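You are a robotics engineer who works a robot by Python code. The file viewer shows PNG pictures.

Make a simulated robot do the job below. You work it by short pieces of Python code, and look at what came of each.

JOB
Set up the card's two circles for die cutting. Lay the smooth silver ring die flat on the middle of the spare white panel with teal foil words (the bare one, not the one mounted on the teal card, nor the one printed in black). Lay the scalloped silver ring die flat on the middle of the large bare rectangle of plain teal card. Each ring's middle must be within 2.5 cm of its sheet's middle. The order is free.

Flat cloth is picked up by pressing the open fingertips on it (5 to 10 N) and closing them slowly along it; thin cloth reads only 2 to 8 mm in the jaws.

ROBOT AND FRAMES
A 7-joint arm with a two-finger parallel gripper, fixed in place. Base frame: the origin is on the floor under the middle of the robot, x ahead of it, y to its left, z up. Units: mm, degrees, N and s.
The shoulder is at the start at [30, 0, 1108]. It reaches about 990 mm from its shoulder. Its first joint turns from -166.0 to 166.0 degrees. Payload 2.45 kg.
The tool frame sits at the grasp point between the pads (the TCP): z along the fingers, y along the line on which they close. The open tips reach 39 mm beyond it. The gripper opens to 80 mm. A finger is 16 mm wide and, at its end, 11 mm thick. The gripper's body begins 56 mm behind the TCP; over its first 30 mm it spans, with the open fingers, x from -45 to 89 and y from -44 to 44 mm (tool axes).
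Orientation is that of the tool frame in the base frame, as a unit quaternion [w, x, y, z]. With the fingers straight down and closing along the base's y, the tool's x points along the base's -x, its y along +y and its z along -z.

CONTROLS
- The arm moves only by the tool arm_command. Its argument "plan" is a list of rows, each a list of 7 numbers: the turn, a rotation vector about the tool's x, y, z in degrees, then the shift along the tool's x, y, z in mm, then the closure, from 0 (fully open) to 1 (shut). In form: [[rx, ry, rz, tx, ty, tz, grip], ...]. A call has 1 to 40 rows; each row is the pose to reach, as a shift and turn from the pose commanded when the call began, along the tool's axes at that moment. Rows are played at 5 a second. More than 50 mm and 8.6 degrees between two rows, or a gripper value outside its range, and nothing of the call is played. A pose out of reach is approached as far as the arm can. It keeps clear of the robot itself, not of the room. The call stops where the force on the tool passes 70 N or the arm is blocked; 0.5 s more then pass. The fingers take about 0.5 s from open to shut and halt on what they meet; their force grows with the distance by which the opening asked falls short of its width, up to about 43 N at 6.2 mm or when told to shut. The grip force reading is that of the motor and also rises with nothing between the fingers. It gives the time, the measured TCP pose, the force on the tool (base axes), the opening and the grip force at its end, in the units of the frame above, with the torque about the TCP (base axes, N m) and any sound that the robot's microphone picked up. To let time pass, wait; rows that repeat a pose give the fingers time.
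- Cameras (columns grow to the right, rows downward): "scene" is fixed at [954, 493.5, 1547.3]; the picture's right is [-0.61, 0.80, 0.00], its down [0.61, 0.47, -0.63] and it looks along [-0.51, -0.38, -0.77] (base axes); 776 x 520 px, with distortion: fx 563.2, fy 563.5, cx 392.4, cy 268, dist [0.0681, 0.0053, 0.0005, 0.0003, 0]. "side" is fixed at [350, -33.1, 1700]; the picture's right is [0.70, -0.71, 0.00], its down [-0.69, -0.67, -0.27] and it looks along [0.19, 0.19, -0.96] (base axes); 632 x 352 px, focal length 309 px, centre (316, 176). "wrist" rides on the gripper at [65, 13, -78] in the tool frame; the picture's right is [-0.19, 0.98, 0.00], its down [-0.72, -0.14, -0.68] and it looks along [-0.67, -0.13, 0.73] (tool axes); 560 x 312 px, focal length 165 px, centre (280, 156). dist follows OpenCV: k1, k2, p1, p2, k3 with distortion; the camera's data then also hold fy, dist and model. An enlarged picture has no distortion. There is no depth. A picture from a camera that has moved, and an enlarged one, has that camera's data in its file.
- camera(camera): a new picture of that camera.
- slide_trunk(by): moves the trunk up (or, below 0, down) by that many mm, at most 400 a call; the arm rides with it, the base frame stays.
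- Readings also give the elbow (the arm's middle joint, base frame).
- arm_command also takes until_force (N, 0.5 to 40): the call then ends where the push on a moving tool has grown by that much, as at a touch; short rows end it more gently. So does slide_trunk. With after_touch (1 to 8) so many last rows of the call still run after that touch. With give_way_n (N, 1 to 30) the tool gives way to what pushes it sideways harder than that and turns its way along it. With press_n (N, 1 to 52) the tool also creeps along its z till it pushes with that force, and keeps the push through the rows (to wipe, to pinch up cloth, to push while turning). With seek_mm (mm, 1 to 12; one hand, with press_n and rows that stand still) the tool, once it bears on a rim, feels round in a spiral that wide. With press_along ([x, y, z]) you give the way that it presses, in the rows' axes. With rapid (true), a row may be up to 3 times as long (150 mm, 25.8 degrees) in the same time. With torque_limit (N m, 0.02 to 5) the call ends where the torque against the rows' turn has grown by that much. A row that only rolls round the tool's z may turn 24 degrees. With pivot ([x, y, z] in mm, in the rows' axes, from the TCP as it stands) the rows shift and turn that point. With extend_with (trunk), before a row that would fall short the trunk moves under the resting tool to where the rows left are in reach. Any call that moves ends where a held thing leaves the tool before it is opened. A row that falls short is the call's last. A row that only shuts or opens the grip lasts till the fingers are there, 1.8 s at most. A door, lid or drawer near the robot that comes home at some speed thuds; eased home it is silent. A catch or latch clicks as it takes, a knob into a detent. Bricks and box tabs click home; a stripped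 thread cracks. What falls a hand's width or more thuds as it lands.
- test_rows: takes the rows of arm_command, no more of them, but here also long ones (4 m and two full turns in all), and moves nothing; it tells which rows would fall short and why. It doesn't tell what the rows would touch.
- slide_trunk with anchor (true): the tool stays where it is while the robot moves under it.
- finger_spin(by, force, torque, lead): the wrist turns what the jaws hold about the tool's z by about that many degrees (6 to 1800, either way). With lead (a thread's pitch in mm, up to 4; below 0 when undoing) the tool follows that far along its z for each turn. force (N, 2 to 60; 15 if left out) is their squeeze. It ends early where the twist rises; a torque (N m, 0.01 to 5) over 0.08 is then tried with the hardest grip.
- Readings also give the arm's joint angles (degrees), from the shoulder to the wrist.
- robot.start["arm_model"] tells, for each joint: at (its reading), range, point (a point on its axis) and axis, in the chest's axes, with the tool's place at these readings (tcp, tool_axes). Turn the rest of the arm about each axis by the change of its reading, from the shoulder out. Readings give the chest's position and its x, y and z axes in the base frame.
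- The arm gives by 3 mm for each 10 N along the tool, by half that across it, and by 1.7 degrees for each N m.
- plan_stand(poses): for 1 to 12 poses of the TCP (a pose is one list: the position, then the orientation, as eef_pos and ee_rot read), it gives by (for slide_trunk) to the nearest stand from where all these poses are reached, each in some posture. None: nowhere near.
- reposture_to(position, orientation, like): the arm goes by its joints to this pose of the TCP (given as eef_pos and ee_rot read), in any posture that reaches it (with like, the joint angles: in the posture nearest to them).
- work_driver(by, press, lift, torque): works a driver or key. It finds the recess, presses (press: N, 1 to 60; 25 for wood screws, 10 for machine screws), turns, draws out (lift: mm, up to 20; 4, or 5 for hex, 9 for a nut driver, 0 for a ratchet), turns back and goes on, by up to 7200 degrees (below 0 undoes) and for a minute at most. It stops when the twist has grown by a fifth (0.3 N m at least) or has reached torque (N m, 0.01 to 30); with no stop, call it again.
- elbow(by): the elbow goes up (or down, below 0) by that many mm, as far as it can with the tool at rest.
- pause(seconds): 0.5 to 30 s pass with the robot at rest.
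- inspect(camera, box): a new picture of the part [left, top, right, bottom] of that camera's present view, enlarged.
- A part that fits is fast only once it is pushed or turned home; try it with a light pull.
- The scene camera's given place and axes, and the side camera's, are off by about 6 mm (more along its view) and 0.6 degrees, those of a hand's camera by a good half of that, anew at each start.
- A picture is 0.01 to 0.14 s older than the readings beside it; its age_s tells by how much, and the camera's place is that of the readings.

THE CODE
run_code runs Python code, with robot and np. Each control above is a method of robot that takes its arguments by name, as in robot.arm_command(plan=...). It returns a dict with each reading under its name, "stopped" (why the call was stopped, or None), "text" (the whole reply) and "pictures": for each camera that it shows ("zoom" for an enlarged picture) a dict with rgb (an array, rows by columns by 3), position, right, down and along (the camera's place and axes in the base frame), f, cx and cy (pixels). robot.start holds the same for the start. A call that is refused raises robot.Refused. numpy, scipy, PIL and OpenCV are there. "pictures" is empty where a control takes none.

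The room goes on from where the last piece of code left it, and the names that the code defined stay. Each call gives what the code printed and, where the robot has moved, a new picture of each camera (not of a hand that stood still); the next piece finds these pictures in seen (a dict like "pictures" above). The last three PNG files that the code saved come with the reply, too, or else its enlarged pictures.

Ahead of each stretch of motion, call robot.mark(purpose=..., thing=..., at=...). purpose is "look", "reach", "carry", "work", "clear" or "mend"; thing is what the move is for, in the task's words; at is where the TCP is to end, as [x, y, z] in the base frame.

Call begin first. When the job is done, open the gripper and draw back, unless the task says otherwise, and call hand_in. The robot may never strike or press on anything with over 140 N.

Request:
begin()

```text
The code runs in /workdir/runs/start0.
time_s: 0.0
eef_pos: [233.4, 462.5, 944.6]
ee_rot: [0.0, 0.0, 1.0, 0.0]
ft_force: [0.6, 0.3, -0.3]
torque: [0.0, 0.02, 0.01]
grip_width: 80.2
gripper_force: 0.0
joint angles: [-66.2, 32.5, 0.3, 111.4, -0.3, 36.1, 66.6]
elbow: [132.1, 232.6, 1431.5]
trunk travel left (down, up): [-136.0, 404.0]
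chest position: [-0.6, 0.9, 1107.4]
chest axes: [[1.0, -0.0002, -0.0002], [0.0002, 1.0, -0.0002], [0.0002, 0.0002, 1.0]]
at 0 s; pictures: scene, wrist, side
```

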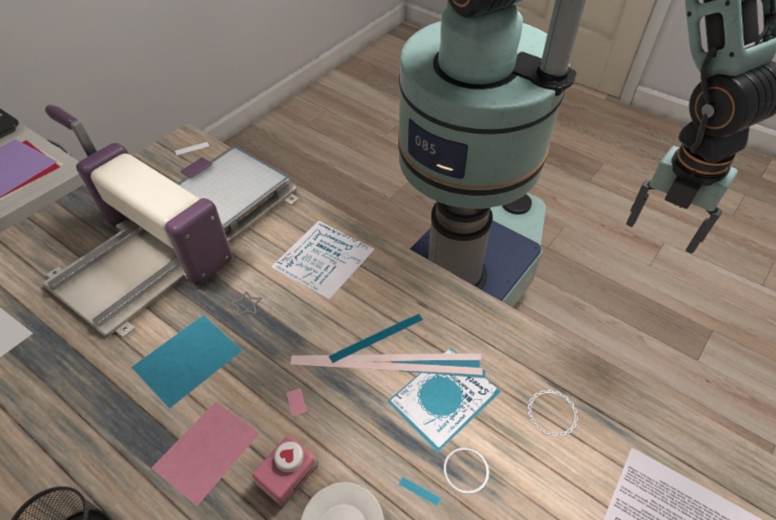

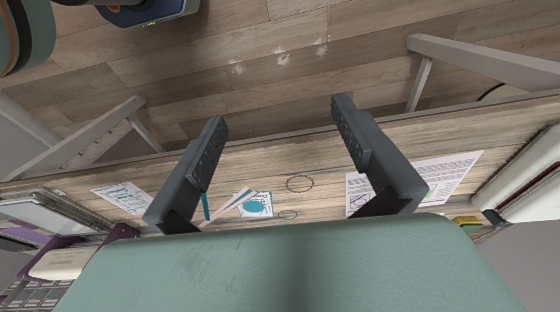

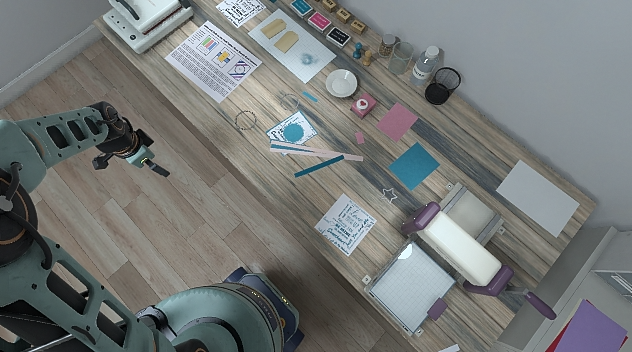

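```python
import cv2
from PIL import Image
print(robot.start.keys())
print(robot.start['arm_model'])
for k,v in robot.start['pictures'].items():
    print(k,{a:b for a,b in v.items() if a!='rgb'})
z1=robot.inspect(camera='scene',box=[420,360,620,510])
print(z1['text'])
z2=robot.inspect(camera='scene',box=[250,200,400,310])
z3=robot.inspect(camera='side',box=[215,75,335,160])
```

```text
dict_keys(['stopped', 'text', 'time_s', 'eef_pos', 'ee_rot', 'ft_force', 'torque', 'grip_width', 'gripper_force', 'joint angles', 'elbow', 'trunk travel left (down, up)', 'chest position', 'chest axes', 'pictures', 'arm_model'])
{'at': [-66.16, 32.5, 0.27, 111.41, -0.27, 36.08, 66.62], 'range': [[-164.0, 164.0], [-84.0, 118.0], [-147.0, 147.0], [2.0, 147.0], [-164.0, 164.0], [-115.0, 115.0], [-172.0, 172.0]], 'point': [[29.8, -0.2, -172.8], [29.7, -0.2, 0.3], [56.1, 59.6, 102.9], [131.1, 229.7, 321.2], [172.0, 323.7, 247.7], [231.6, 461.3, 42.0], [231.7, 461.4, -28.0]], 'axis': [[0.0002, 0.0002, -1.0], [-0.9147, 0.4042, -0.0001], [0.217, 0.4913, 0.8435], [-0.9163, 0.4006, 0.0024], [0.2343, 0.5407, -0.8079], [-0.9178, 0.3971, -0.0004], [0.0005, 0.0002, -1.0]], 'slides': [False, False, False, False, False, False, False], 'tcp': [231.7, 461.4, -161.7], 'tool_axes': [[-1.0, 0.0003, -0.0005], [0.0003, 1.0, 0.0002], [0.0005, 0.0002, -1.0]]}
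scene {'position': array([ 954. ,  493.5, 1547.3]), 'right': array([-0.6059,  0.7955,  0.    ]), 'down': array([ 0.6146,  0.4681, -0.6349]), 'along': array([-0.5051, -0.3847, -0.7726]), 'f': 563.2, 'cx': 392.4, 'cy': 268.0, 'fy': 563.5, 'dist': array([0.0681, 0.0053, 0.0005, 0.0003, 0.    ]), 'model': 'radial', 'age_s': 0.109}
wrist {'position': array([ 166.8,  475. , 1022.2]), 'right': array([ 1.929e-01,  9.813e-01, -1.000e-04]), 'down': array([ 0.7172, -0.1409,  0.6825]), 'along': array([ 0.6696, -0.1317, -0.731 ]), 'f': 164.8, 'cx': 280.0, 'cy': 156.0, 'age_s': 0.023}
side {'position': array([ 350. ,  -33.1, 1700. ]), 'right': array([ 0.6996, -0.7145,  0.    ]), 'down': array([-0.6874, -0.6731, -0.2728]), 'along': array([ 0.1949,  0.1908, -0.9621]), 'f': 308.6, 'cx': 316.0, 'cy': 176.0, 'age_s': 0.059}
3.51 times; it has an f, cx and cy of its own
at 0 s; pictures: 002_zoom.png, 003_zoom.png, 004_zoom.png
```

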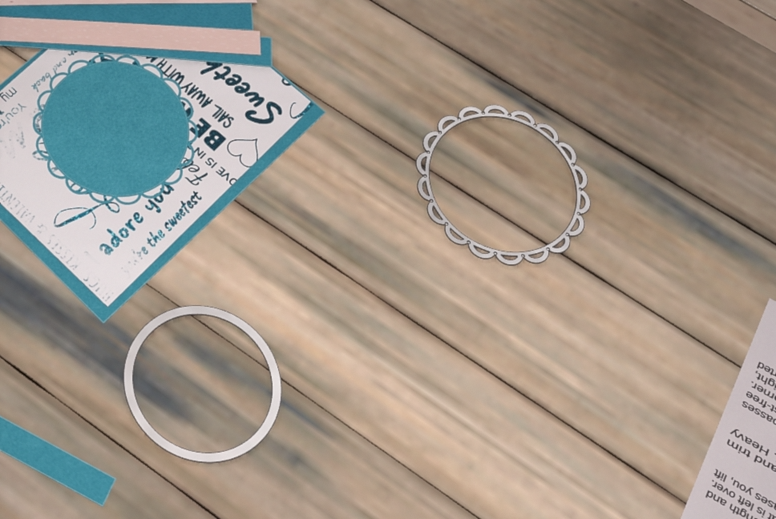

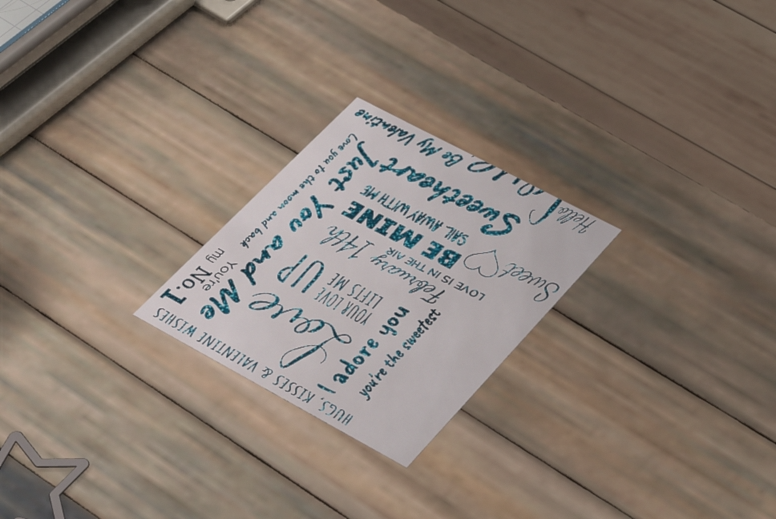

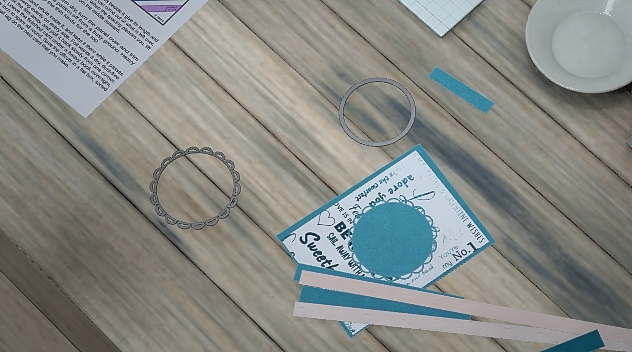

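```python
Z={}
Z['sc_rings']=z1['pictures']['zoom'];Z['sc_panel']=z2['pictures']['zoom'];Z['si_rings']=z3['pictures']['zoom']
Z['sc_teal']=robot.inspect(camera='scene',box=[115,305,265,415])['pictures']['zoom']
Z['si_sheets']=robot.inspect(camera='side',box=[295,135,475,265])['pictures']['zoom']
Z['si_top']=robot.inspect(camera='side',box=[170,0,350,100])['pictures']['zoom']
for k,v in Z.items():
    print(k,v['rgb'].shape,{a:b for a,b in v.items() if a!='rgb'})
```

```text
sc_rings (519, 776, 3) {'position': array([ 954. ,  493.5, 1547.3]), 'right': array([-0.6059,  0.7955,  0.    ]), 'down': array([ 0.6146,  0.4681, -0.6349]), 'along': array([-0.5051, -0.3847, -0.7726]), 'f': 1976.7, 'cx': -54.0, 'cy': -318.4, 'age_s': 0.109}
sc_panel (519, 776, 3) {'position': array([ 954. ,  493.5, 1547.3]), 'right': array([-0.6059,  0.7955,  0.    ]), 'down': array([ 0.6146,  0.4681, -0.6349]), 'along': array([-0.5051, -0.3847, -0.7726]), 'f': 2663.6, 'cx': 705.2, 'cy': 321.0, 'age_s': 0.109}
si_rings (352, 632, 3) {'position': array([ 350. ,  -33.1, 1700. ]), 'right': array([ 0.6996, -0.7145,  0.    ]), 'down': array([-0.6874, -0.6731, -0.2728]), 'along': array([ 0.1949,  0.1908, -0.9621]), 'f': 1278.0, 'cx': 485.8, 'cy': 418.3, 'age_s': 0.059}
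sc_teal (519, 776, 3) {'position': array([ 954. ,  493.5, 1547.3]), 'right': array([-0.6059,  0.7955,  0.    ]), 'down': array([ 0.6146,  0.4681, -0.6349]), 'along': array([-0.5051, -0.3847, -0.7726]), 'f': 2673.6, 'cx': 1335.9, 'cy': -172.4, 'age_s': 0.109}
si_sheets (352, 632, 3) {'position': array([ 350. ,  -33.1, 1700. ]), 'right': array([ 0.6996, -0.7145,  0.    ]), 'down': array([-0.6874, -0.6731, -0.2728]), 'along': array([ 0.1949,  0.1908, -0.9621]), 'f': 835.6, 'cx': 129.2, 'cy': 111.0, 'age_s': 0.059}
si_top (352, 632, 3) {'position': array([ 350. ,  -33.1, 1700. ]), 'right': array([ 0.6996, -0.7145,  0.    ]), 'down': array([-0.6874, -0.6731, -0.2728]), 'along': array([ 0.1949,  0.1908, -0.9621]), 'f': 1083.6, 'cx': 512.6, 'cy': 618.0, 'age_s': 0.059}
at 0 s; pictures: 005_zoom.png, 006_zoom.png, 007_zoom.png
```

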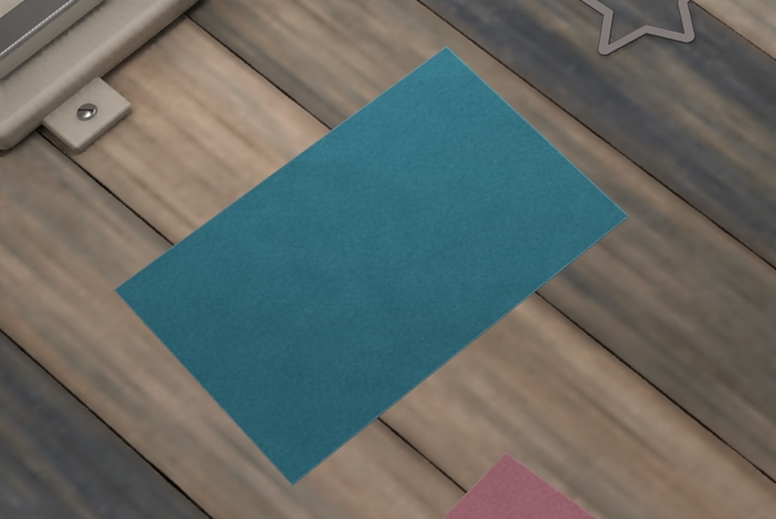

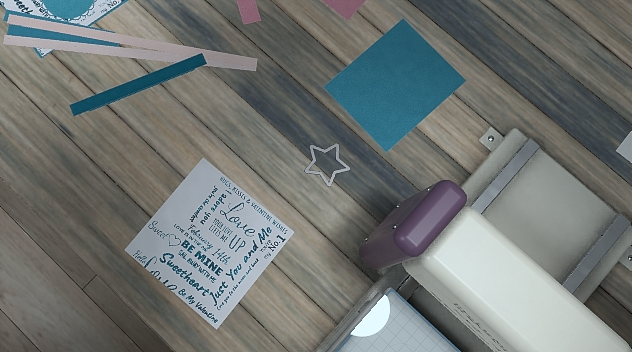

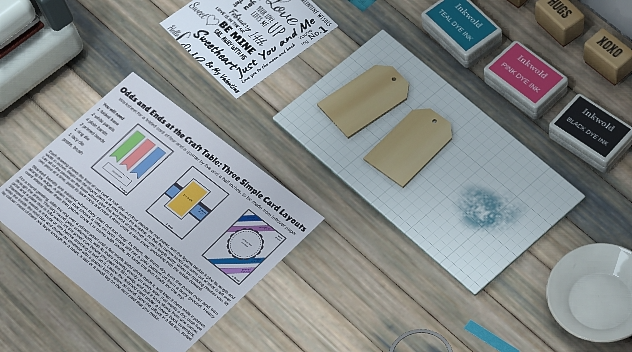

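```python
def ray(c,u,v):
    if 'dist' in c:
        K=np.array([[c['f'],0,c['cx']],[0,c['fy'],c['cy']],[0,0,1]])
        p=cv2.undistortPoints(np.array([[[u,v]]],float),K,np.array(c['dist']))[0,0]
    else:
        p=((u-c['cx'])/c['f'],(v-c['cy'])/c['f'])
    d=c['along']+p[0]*c['right']+p[1]*c['down']
    return np.array(c['position'],float),d/np.linalg.norm(d)
def onz(c,u,v,z):
    o,d=ray(c,u,v);return o+d*(z-o[2])/d[2]
def tri(*obs):
    A=np.zeros((3,3));b=np.zeros(3);R=[ray(*o) for o in obs]
    for o,d in R:
        M=np.eye(3)-np.outer(d,d);A+=M;b+=M@o
    p=np.linalg.solve(A,b)
    return p,[np.linalg.norm(np.cross(p-o,d)) for o,d in R]
def proj(c,p):
    q=np.array(p)-c['position'];z=q@c['along']
    return np.array([c['cx']+c['f']*(q@c['right'])/z,c['cy']+c['f']*(q@c['down'])/z])
np.set_printoptions(precision=1,suppress=True)
panel=[((358,97),(217,329)),((621,230),(124,250)),((407,467),(203,158)),((134,315),(295,234))]
teal=[((446,47),(388,152)),((627,215),(324,87)),((293,485),(402,18)),((116,290),(465,81))]
for n,L,a in(('panel',panel,'sc_panel'),('teal',teal,'sc_teal')):
    P=[]
    for s,t in L:
        p,e=tri((Z[a],*s),(Z['si_sheets'],*t));P.append(p);print(n,p,np.array(e))
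    print('centre',np.mean(P,0))
print(tri((Z['sc_rings'],203,384),(Z['si_rings'],377,112)))
print(tri((Z['sc_rings'],503,185),(Z['si_rings'],195.5,188)))
print(tri((Z['sc_rings'],104,322),(Z['si_rings'],418,144)))
print(tri((Z['sc_rings'],325,111),(Z['si_rings'],276,236)))
```

```text
panel [430.4 -86.8 758. ] [1.3 1.3]
panel [421.   45.2 757.3] [0.5 0.5]
panel [559.7  54.2 757.2] [0.9 0.9]
panel [568.1 -79.2 755.3] [1.5 1.5]
centre [494.8 -16.6 756.9]
teal [713.1 -93.  758.3] [2.1 2.1]
teal [721.7  10.8 758.4] [1.3 1.3]
teal [854.5   0.2 758.3] [0.7 0.7]
teal [ 844.9 -104.   757.4] [0.8 0.8]
centre [783.6 -46.5 758.1]
(array([665.1, 401.9, 756.9]), [np.float64(0.8068141642165205), np.float64(0.8068141642166117)])
(array([514.9, 458. , 756.3]), [np.float64(0.7313658201772416), np.float64(0.7313658201774201)])
(array([668.2, 356.4, 757.7]), [np.float64(0.3973024654739113), np.float64(0.39730246547363535)])
(array([531.5, 379.9, 757.7]), [np.float64(0.6049117967864699), np.float64(0.6049117967864672)])
at 0 s; pictures: none, as the robot has not moved
```

```python
Z['sc_smooth']=robot.inspect(camera='scene',box=[420,435,520,505])['pictures']['zoom']
Z['sc_scal']=robot.inspect(camera='scene',box=[503,378,603,448])['pictures']['zoom']
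Z['si_smooth']=robot.inspect(camera='side',box=[230,80,320,135])['pictures']['zoom']
def ortho(c,x0,y0,z,half=60,s=6):
    n=int(2*half*s)
    # image: up=+x, left=+y
    jj,ii=np.meshgrid(np.arange(n),np.arange(n))
    X=x0+half-(ii+.5)/s;Y=y0+half-(jj+.5)/s
    q=np.stack([X,Y,np.full_like(X,z)],-1)-c['position']
    zz=q@c['along']
    u=c['cx']+c['f']*(q@c['right'])/zz;v=c['cy']+c['f']*(q@c['down'])/zz
    return cv2.remap(c['rgb'],(u-.5).astype(np.float32),(v-.5).astype(np.float32),cv2.INTER_CUBIC)
a=ortho(Z['sc_smooth'],665,402,757,50,6);b=ortho(Z['sc_scal'],515,458,757,50,6)
c=ortho(Z['si_smooth'],665,402,757,50,6);d=ortho(Z['si_smooth'],515,458,757,50,6)
Image.fromarray(np.vstack([np.hstack([a,b]),np.hstack([c,d])])).save('o.png')
Image.fromarray(Z['sc_smooth']['rgb']).save('a.png');Image.fromarray(Z['sc_scal']['rgb']).save('b.png')
```

```text
at 0 s; pictures: o.png, a.png, b.png
```

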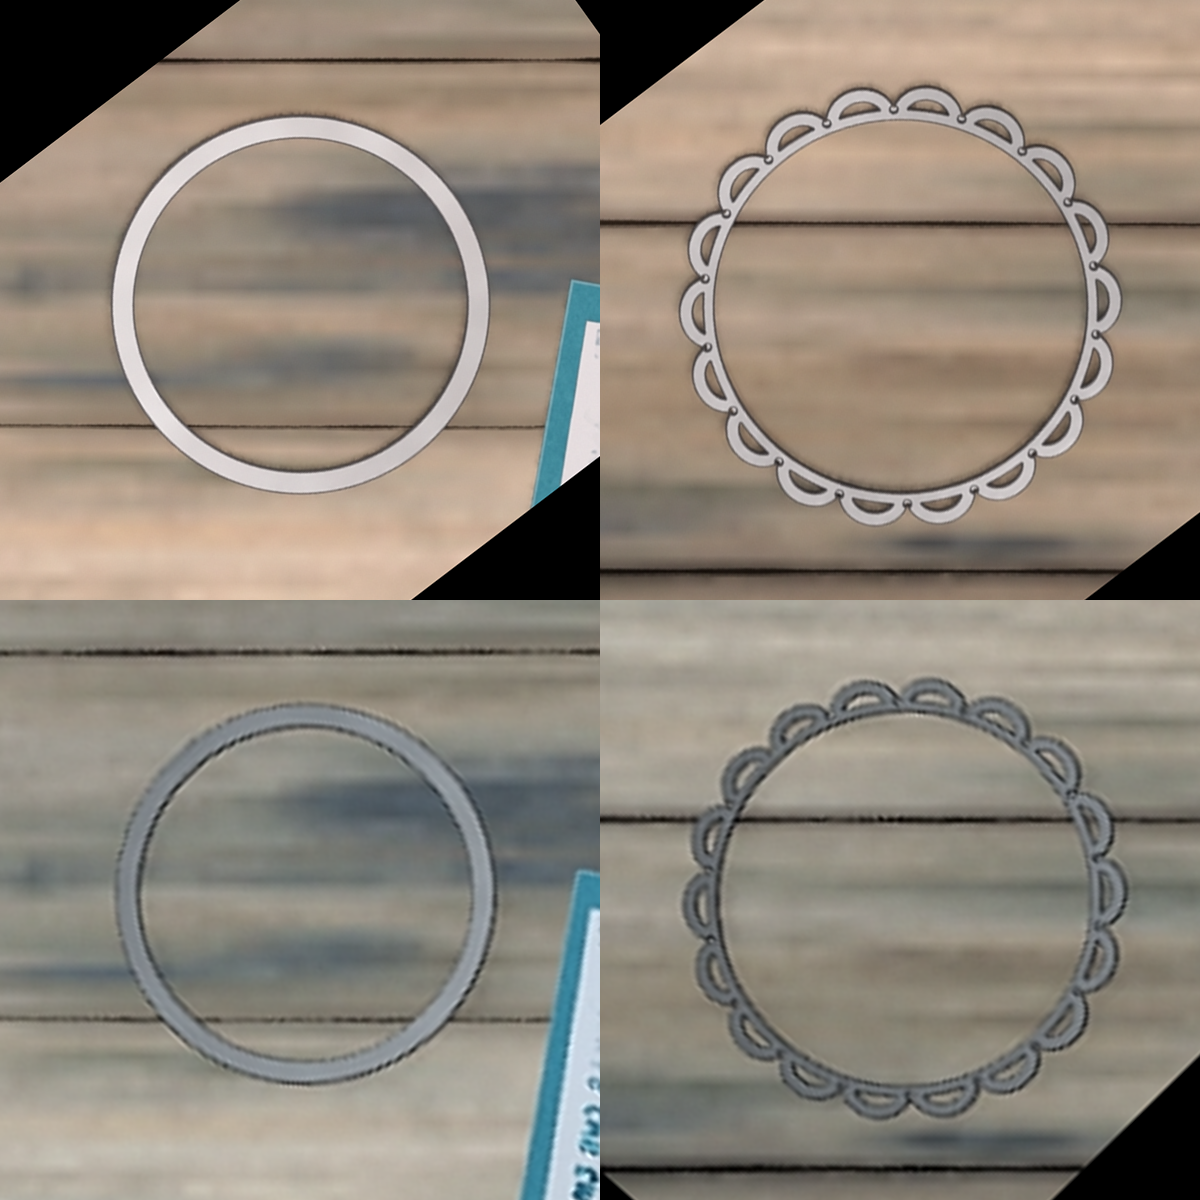

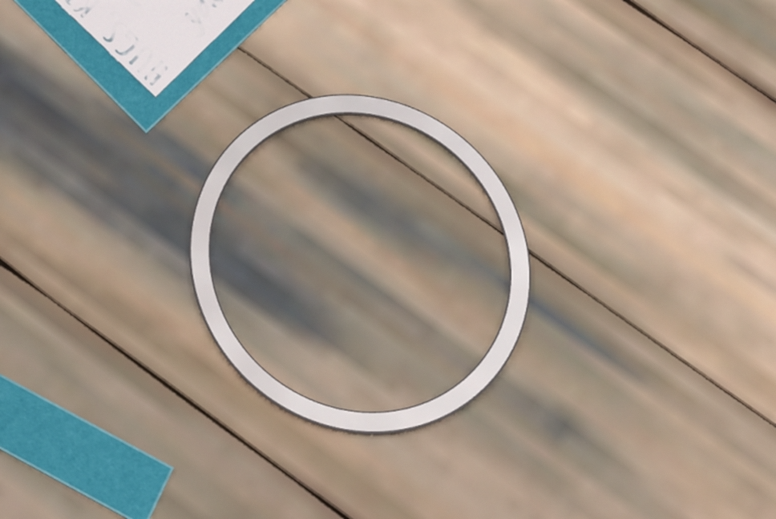

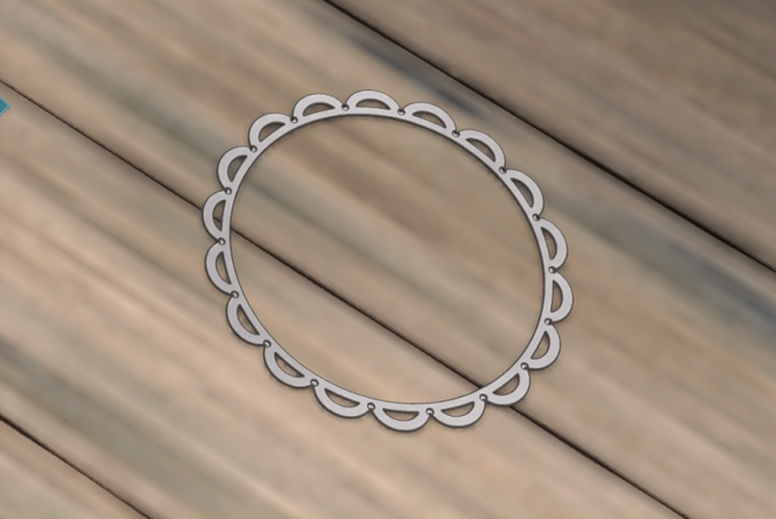

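```python
g1=robot.inspect(camera='scene',box=[600,140,776,260])['pictures']['zoom']
g2=robot.inspect(camera='wrist',box=[130,70,440,245])['pictures']['zoom']
g3=robot.inspect(camera='side',box=[80,115,190,185])['pictures']['zoom']
```

```text
at 0 s; pictures: 011_zoom.png, 012_zoom.png, 013_zoom.png
```

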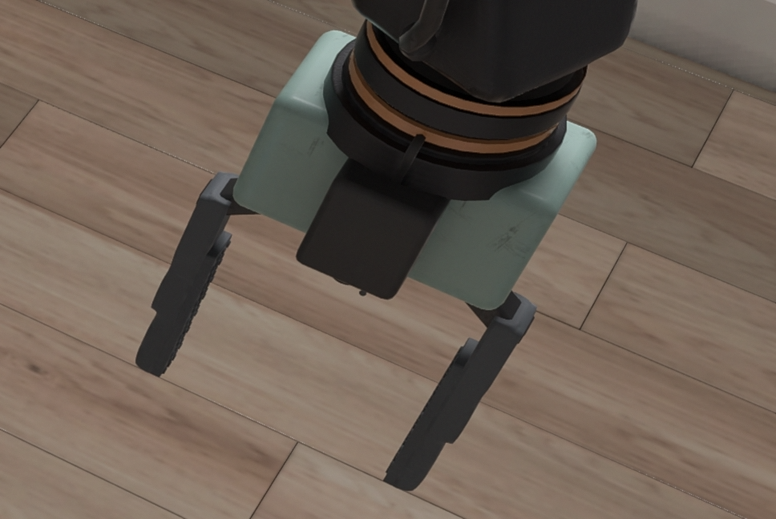

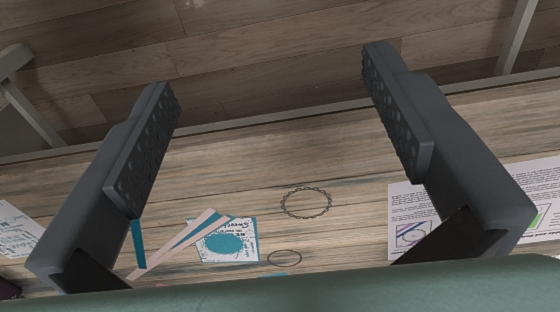

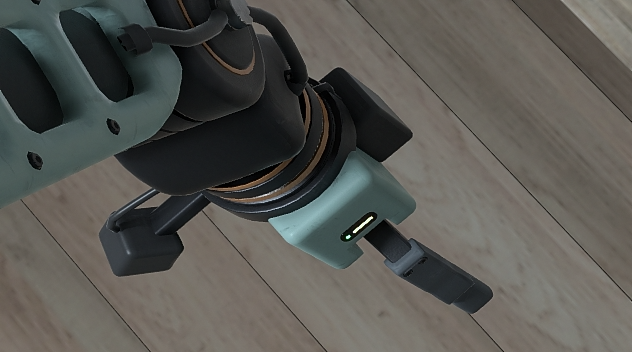

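```python
from scipy.spatial.transform import Rotation as Rot
def R_of(q): return Rot.from_quat([q[1],q[2],q[3],q[0]]).as_matrix()
def q_of(R):
    q=Rot.from_matrix(R).as_quat();return [q[3],q[0],q[1],q[2]]
def draw_tips(c,pos,R,w=80,up=2):
    im=cv2.resize(c['rgb'],None,fx=up,fy=up,interpolation=cv2.INTER_CUBIC).copy()
    for s in(-1,1):
        pts=[proj(c,np.array(pos)+R@np.array([x,s*(w/2+y),39]))*up for x,y in((-8,0),(8,0),(8,11),(-8,11))]
        cv2.polylines(im,[np.round(np.array(pts)).astype(np.int32)],True,(255,255,0),1)
    return im
p0=np.array(robot.start['eef_pos']);R0=R_of(robot.start['ee_rot'])
for n,g in(('a',g1),('b',g2),('c',g3)):
    Image.fromarray(draw_tips(g,p0,R0)).save(n+'.png')
def Rdown(yaw): return Rot.from_euler('z',yaw,degrees=True).as_matrix()@np.diag([-1.,1,-1])
for yaw in (0,-30,-60,-90,30,60,90):
    print(yaw,robot.plan_stand(poses=[[*p,*q_of(Rdown(yaw))] for p in([664,402,796],[495,-17,796],[514,458,796],[784,-46,796])])['text'])
```

```text
0 by: None
-30 by: None
-60 by: None
-90 by: None
30 by: None
60 by: None
90 by: None
at 0 s; pictures: scene, wrist, side, a.png, b.png, c.png
```

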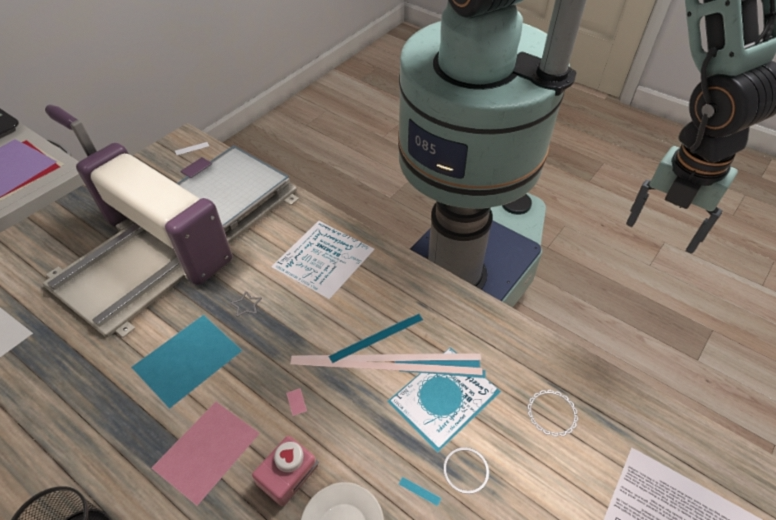

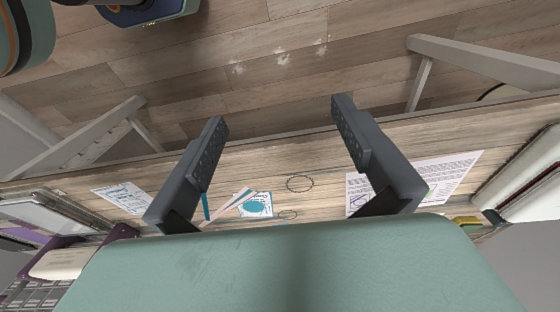

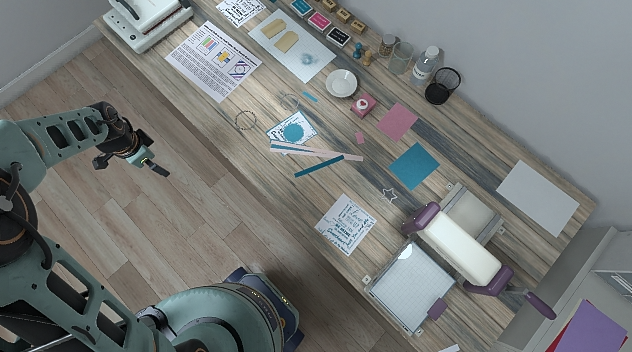

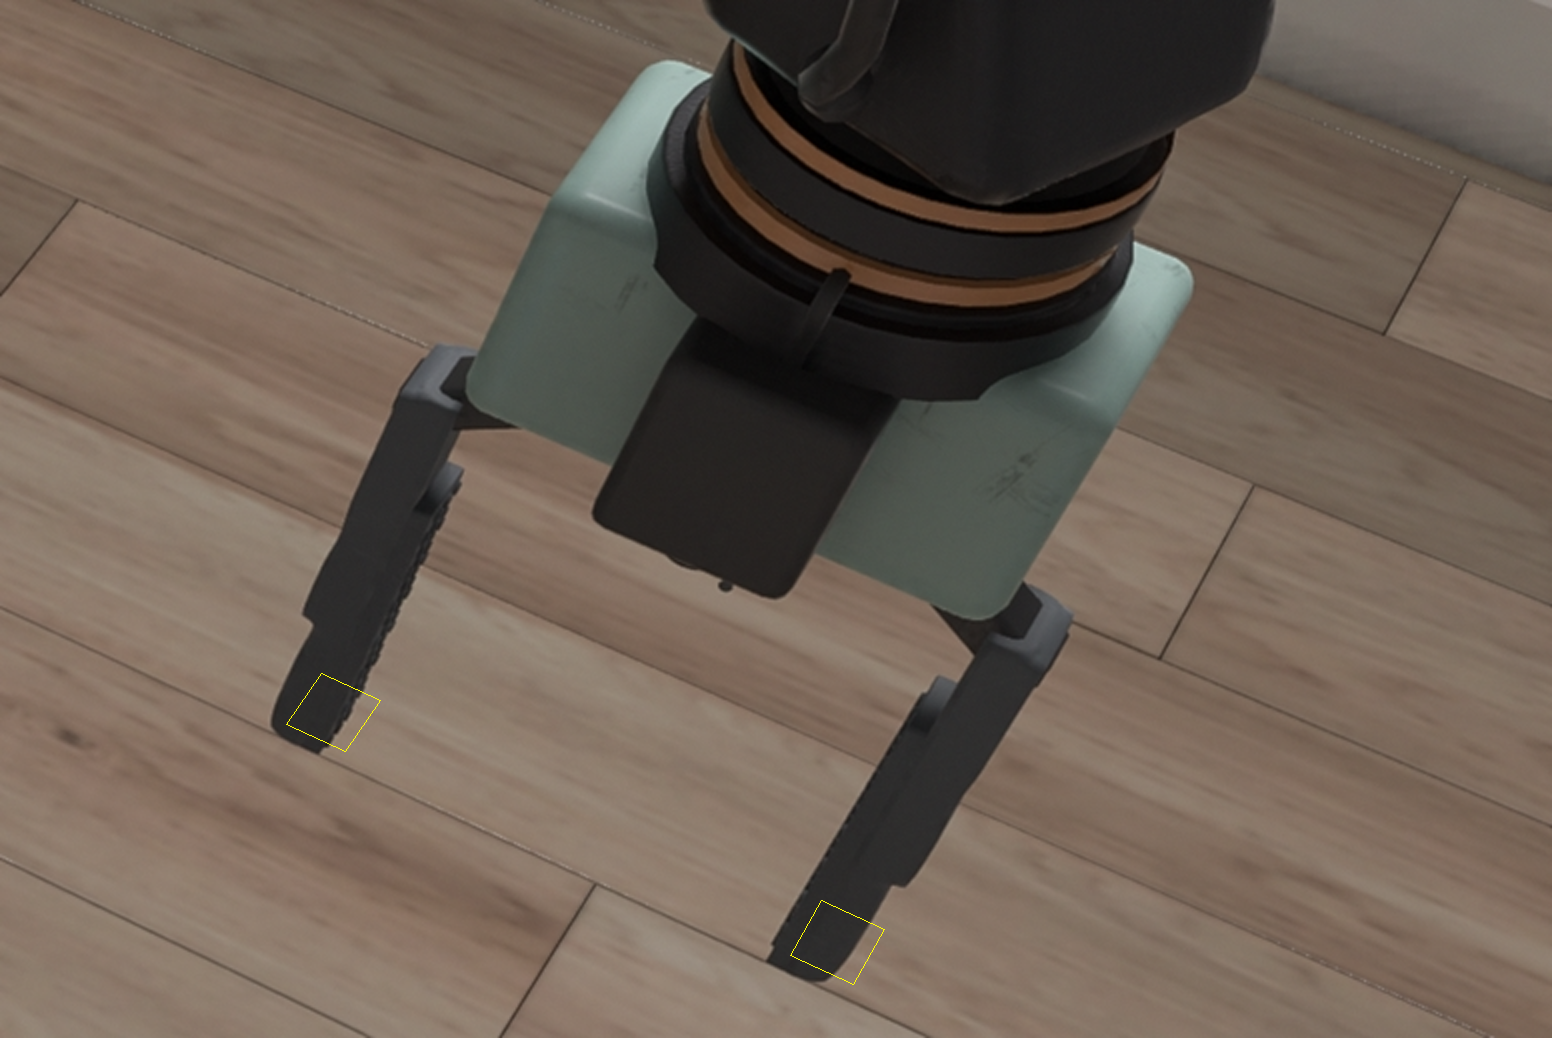

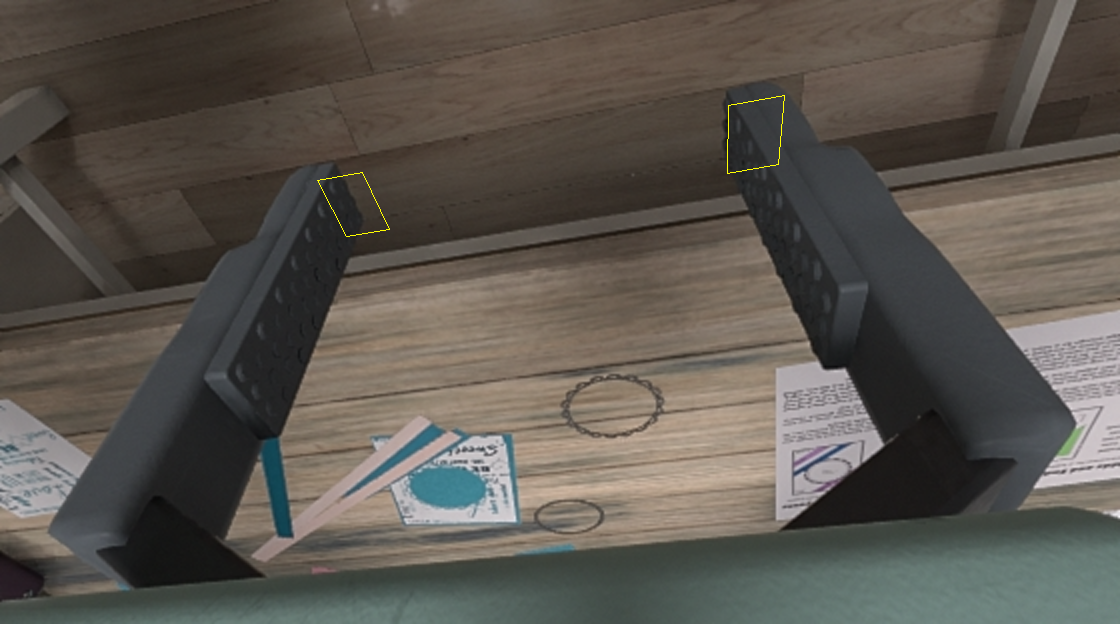

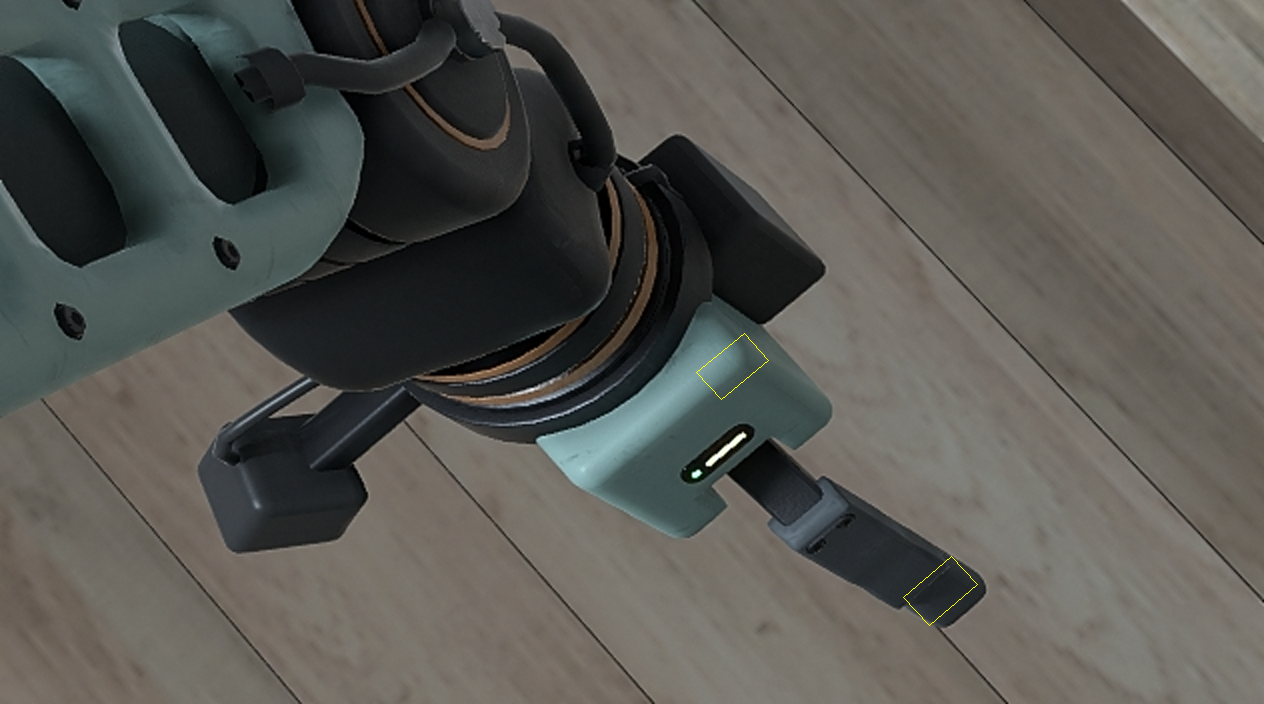

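```python
def row_to(p,R,g,pc,Rc):
    return [*np.degrees(Rot.from_matrix(Rc.T@R).as_rotvec()),*(Rc.T@(np.array(p,float)-pc)),g]
for p in([664,402,796],[495,-17,796],[514,458,796],[784,-46,796]):
    for yaw in (0,):
        print(p,yaw,robot.plan_stand(poses=[[*p,*q_of(Rdown(yaw))]])['text'])
        print(robot.test_rows(plan=[[float(x) for x in row_to(p,Rdown(yaw),0,p0,R0)]])['text'])
```

```text
[664, 402, 796] 0 by: None
every row is in reach
[495, -17, 796] 0 by: 0.0
every row is in reach
[514, 458, 796] 0 by: -100.0
every row is in reach
[784, -46, 796] 0 by: None
every row is in reach
at 0 s; pictures: scene, wrist, side
```

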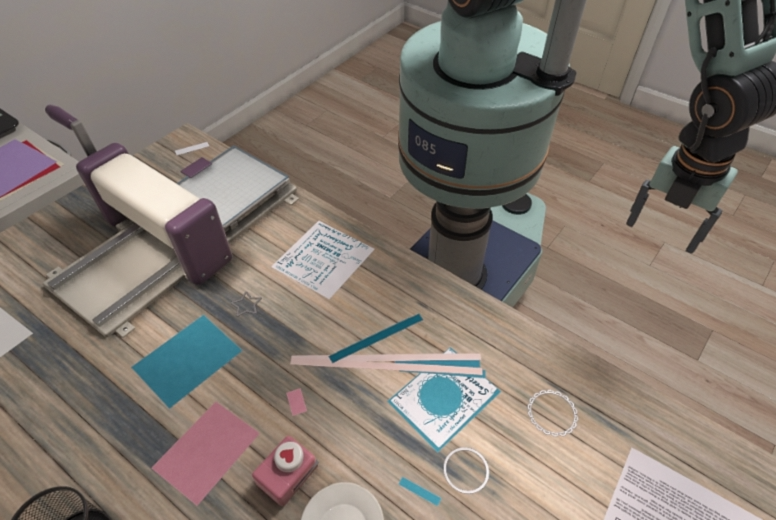

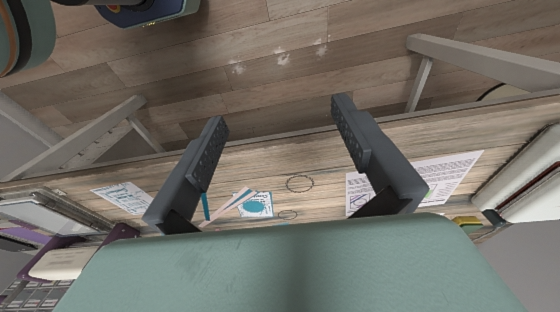

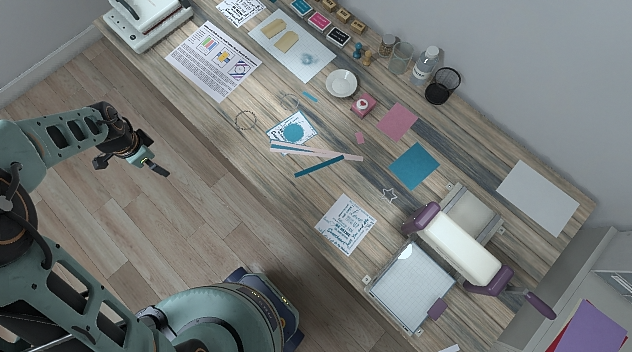

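```python
a=ortho(Z['si_rings'],620,410,757,160,3)
for (cx,cy,yaw) in((664.3,401.8,35),(514,457.8,5)):
    R=Rdown(yaw)
    for s in(-1,1):
        P=[np.array([cx,cy,0])+R@np.array([x,s*(40+y),0]) for x,y in((-8,0),(8,0),(8,11),(-8,11))]
        cv2.polylines(a,[np.array([[(410+160-p[1])*3,(620+160-p[0])*3] for p in P]).astype(np.int32)],True,(255,0,0),1)
Image.fromarray(a).save('a.png')
S=robot.start['pictures']
Image.fromarray(ortho(S['side'],650,100,757,500,1)).save('b.png')
m1=robot.inspect(camera='scene',box=[30,90,330,345])['pictures']['zoom']
Image.fromarray(m1['rgb']).save('c.png')
print(tri((S['scene'],192,216),(S['side'],425,215)))
```

```text
(array([ 636.9, -151.7,  895.9]), [np.float64(0.4140049403697728), np.float64(0.4140049403697557)])
at 0 s; pictures: a.png, b.png, c.png
```

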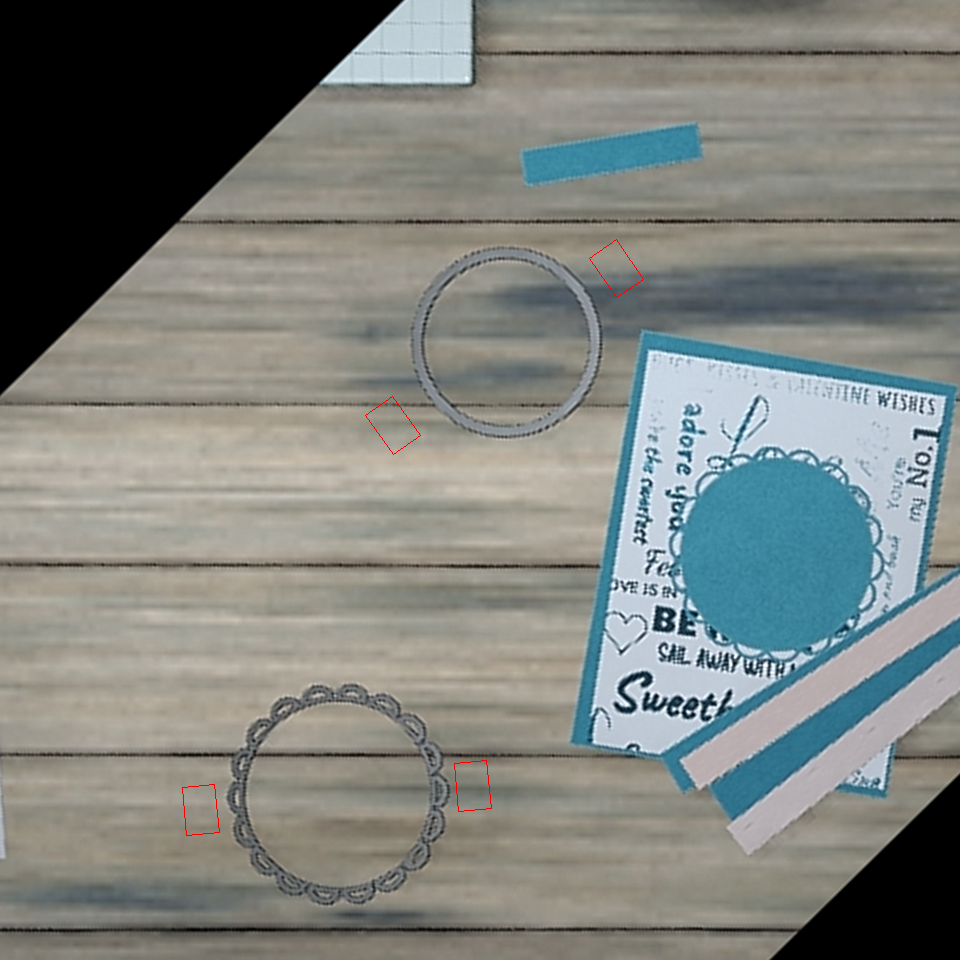

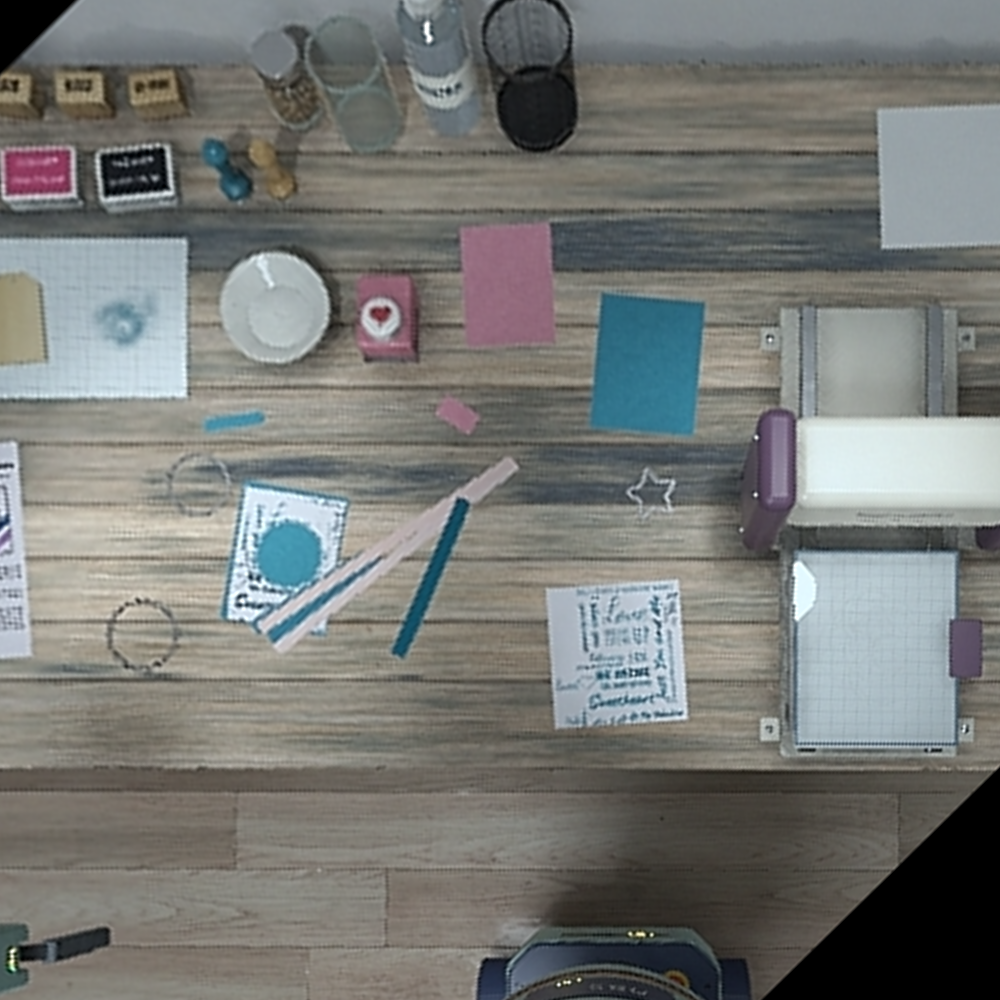

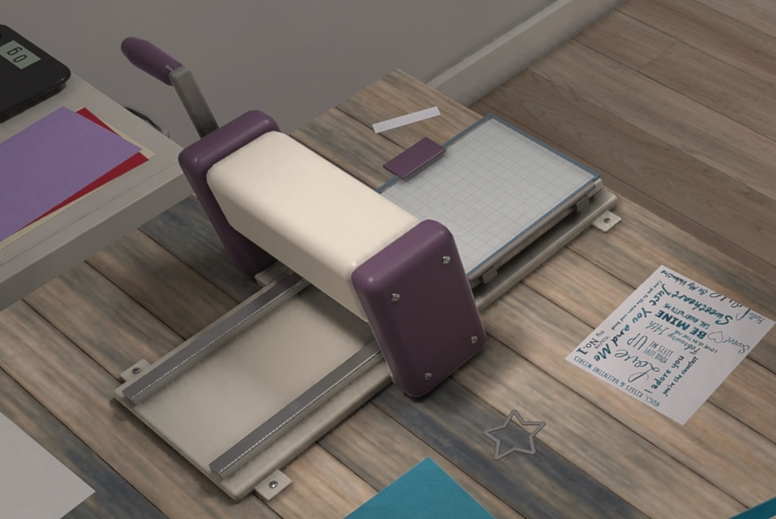

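```python
st={'p':p0.copy(),'R':R0.copy(),'g':0.0}
def path_rows(way,R1=None,g=None,step=35,nmin=3):
    pc,Rc,g0=st['p'],st['R'],st['g']
    R1=Rc if R1 is None else R1; g=g0 if g is None else g
    C=np.array([pc]+[np.array(w,float) for w in way])   # Bezier control points
    from math import comb
    n=len(C)-1;t=np.linspace(0,1,400)
    B=sum(comb(n,i)*((1-t)**(n-i)*t**i)[:,None]*C[i] for i in range(n+1))
    s=np.r_[0,np.cumsum(np.linalg.norm(np.diff(B,axis=0),axis=1))]+t*1e-9
    rv=Rot.from_matrix(Rc.T@R1).as_rotvec()
    N=int(max(nmin,np.ceil(1.5*s[-1]/step),np.ceil(1.5*np.degrees(np.linalg.norm(rv))/7)))
    rows=[]
    for k in range(1,N+1):
        u=k/N;u=3*u*u-2*u**3
        p=np.array([np.interp(u*s[-1],s,B[:,j]) for j in range(3)])
        rows.append([float(x) for x in row_to(p,Rc@Rot.from_rotvec(rv*u).as_matrix(),g if g==g0 else g0+(g-g0)*u,pc,Rc)])
    return rows,C[-1],R1,g
def go(way,R1=None,g=None,step=35,nmin=3,**kw):
    rows,p,R,g=path_rows(way,R1,g,step,nmin)
    r=robot.arm_command(plan=rows,**kw)
    st.update(p=p,R=R,g=g)
    if r['stopped']: st['p']=np.array(r['eef_pos'])
    print(r['text']);return r
robot.mark(purpose='reach',thing='smooth silver ring die',at=[664,402,796])
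r=go([[520,425,930],[664,402,900],[664,402,836]],Rdown(35),step=45)
```

```text
time_s: 3.8
eef_pos: [663.8, 400.1, 836.0]
ee_rot: [-0.001, -0.301, 0.954, 0.001]
ft_force: [-0.3, -0.3, -0.1]
torque: [0.01, 0.0, 0.01]
grip_width: 80.2
gripper_force: 0.2
joint angles: [-29.3, 74.1, 8.3, 44.2, -9.0, 62.1, 0.8]
elbow: [377.7, 203.2, 1180.6]
joints allow a turn about the tool's z of: [190.0, -190.0]
trunk travel left (down, up): [-136.0, 404.0]
chest position: [-0.5, 0.8, 1107.4]
chest axes: [[1.0, -0.0002, -0.0004], [0.0002, 1.0, -0.0001], [0.0004, 0.0001, 1.0]]
at 4 s; pictures: scene, wrist, side
```

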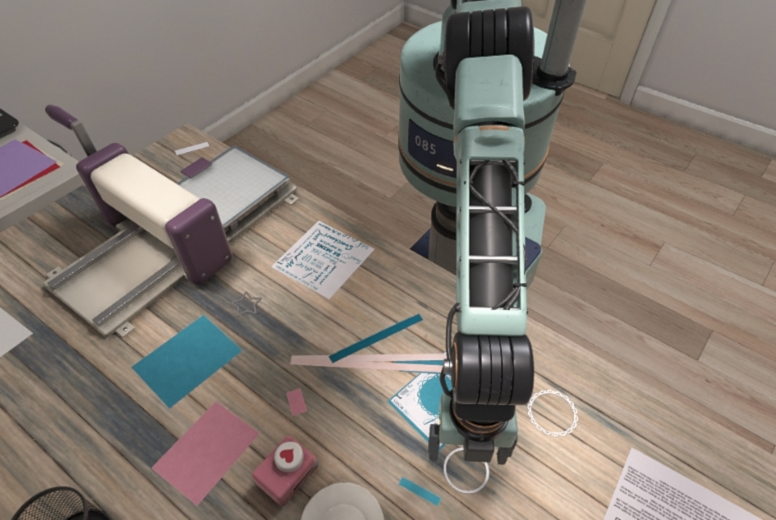

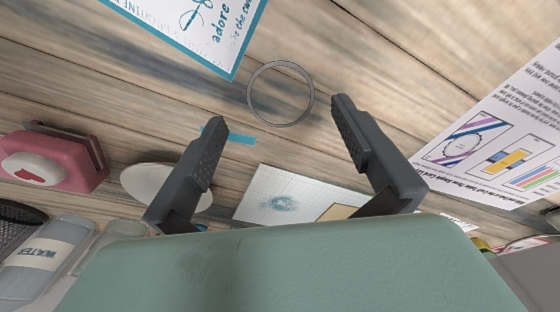

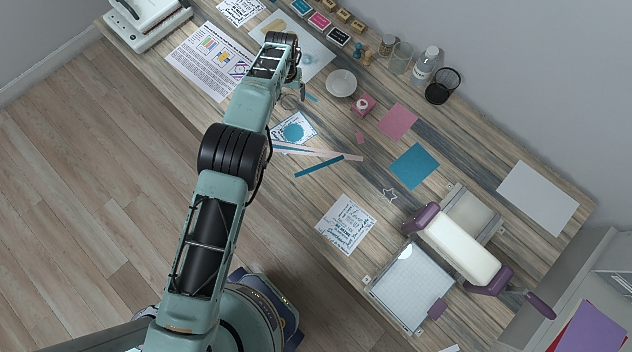

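```python
p1=np.array(r['eef_pos']);R1=R_of(r['ee_rot'])
w1=robot.inspect(camera='wrist',box=[190,45,370,145])['pictures']['zoom']
s1=robot.inspect(camera='scene',box=[400,410,540,504])['pictures']['zoom']
d1=robot.inspect(camera='side',box=[240,60,345,120])['pictures']['zoom']
def draw_circ(im,c,ctr,rad,up=2,col=(255,0,0)):
    for a in np.linspace(0,2*np.pi,40):
        q=proj(c,np.array(ctr)+rad*np.array([np.cos(a),np.sin(a),0]))*up
        cv2.circle(im,tuple(int(round(x)) for x in q),1,col,-1)
for n,g in(('a',w1),('b',s1),('c',d1)):
    im=draw_tips(g,p1,R1);draw_circ(im,g,[664.3,401.8,757],31.5)
    Image.fromarray(im).save(n+'.png')
```

```text
at 4 s; pictures: a.png, b.png, c.png
```

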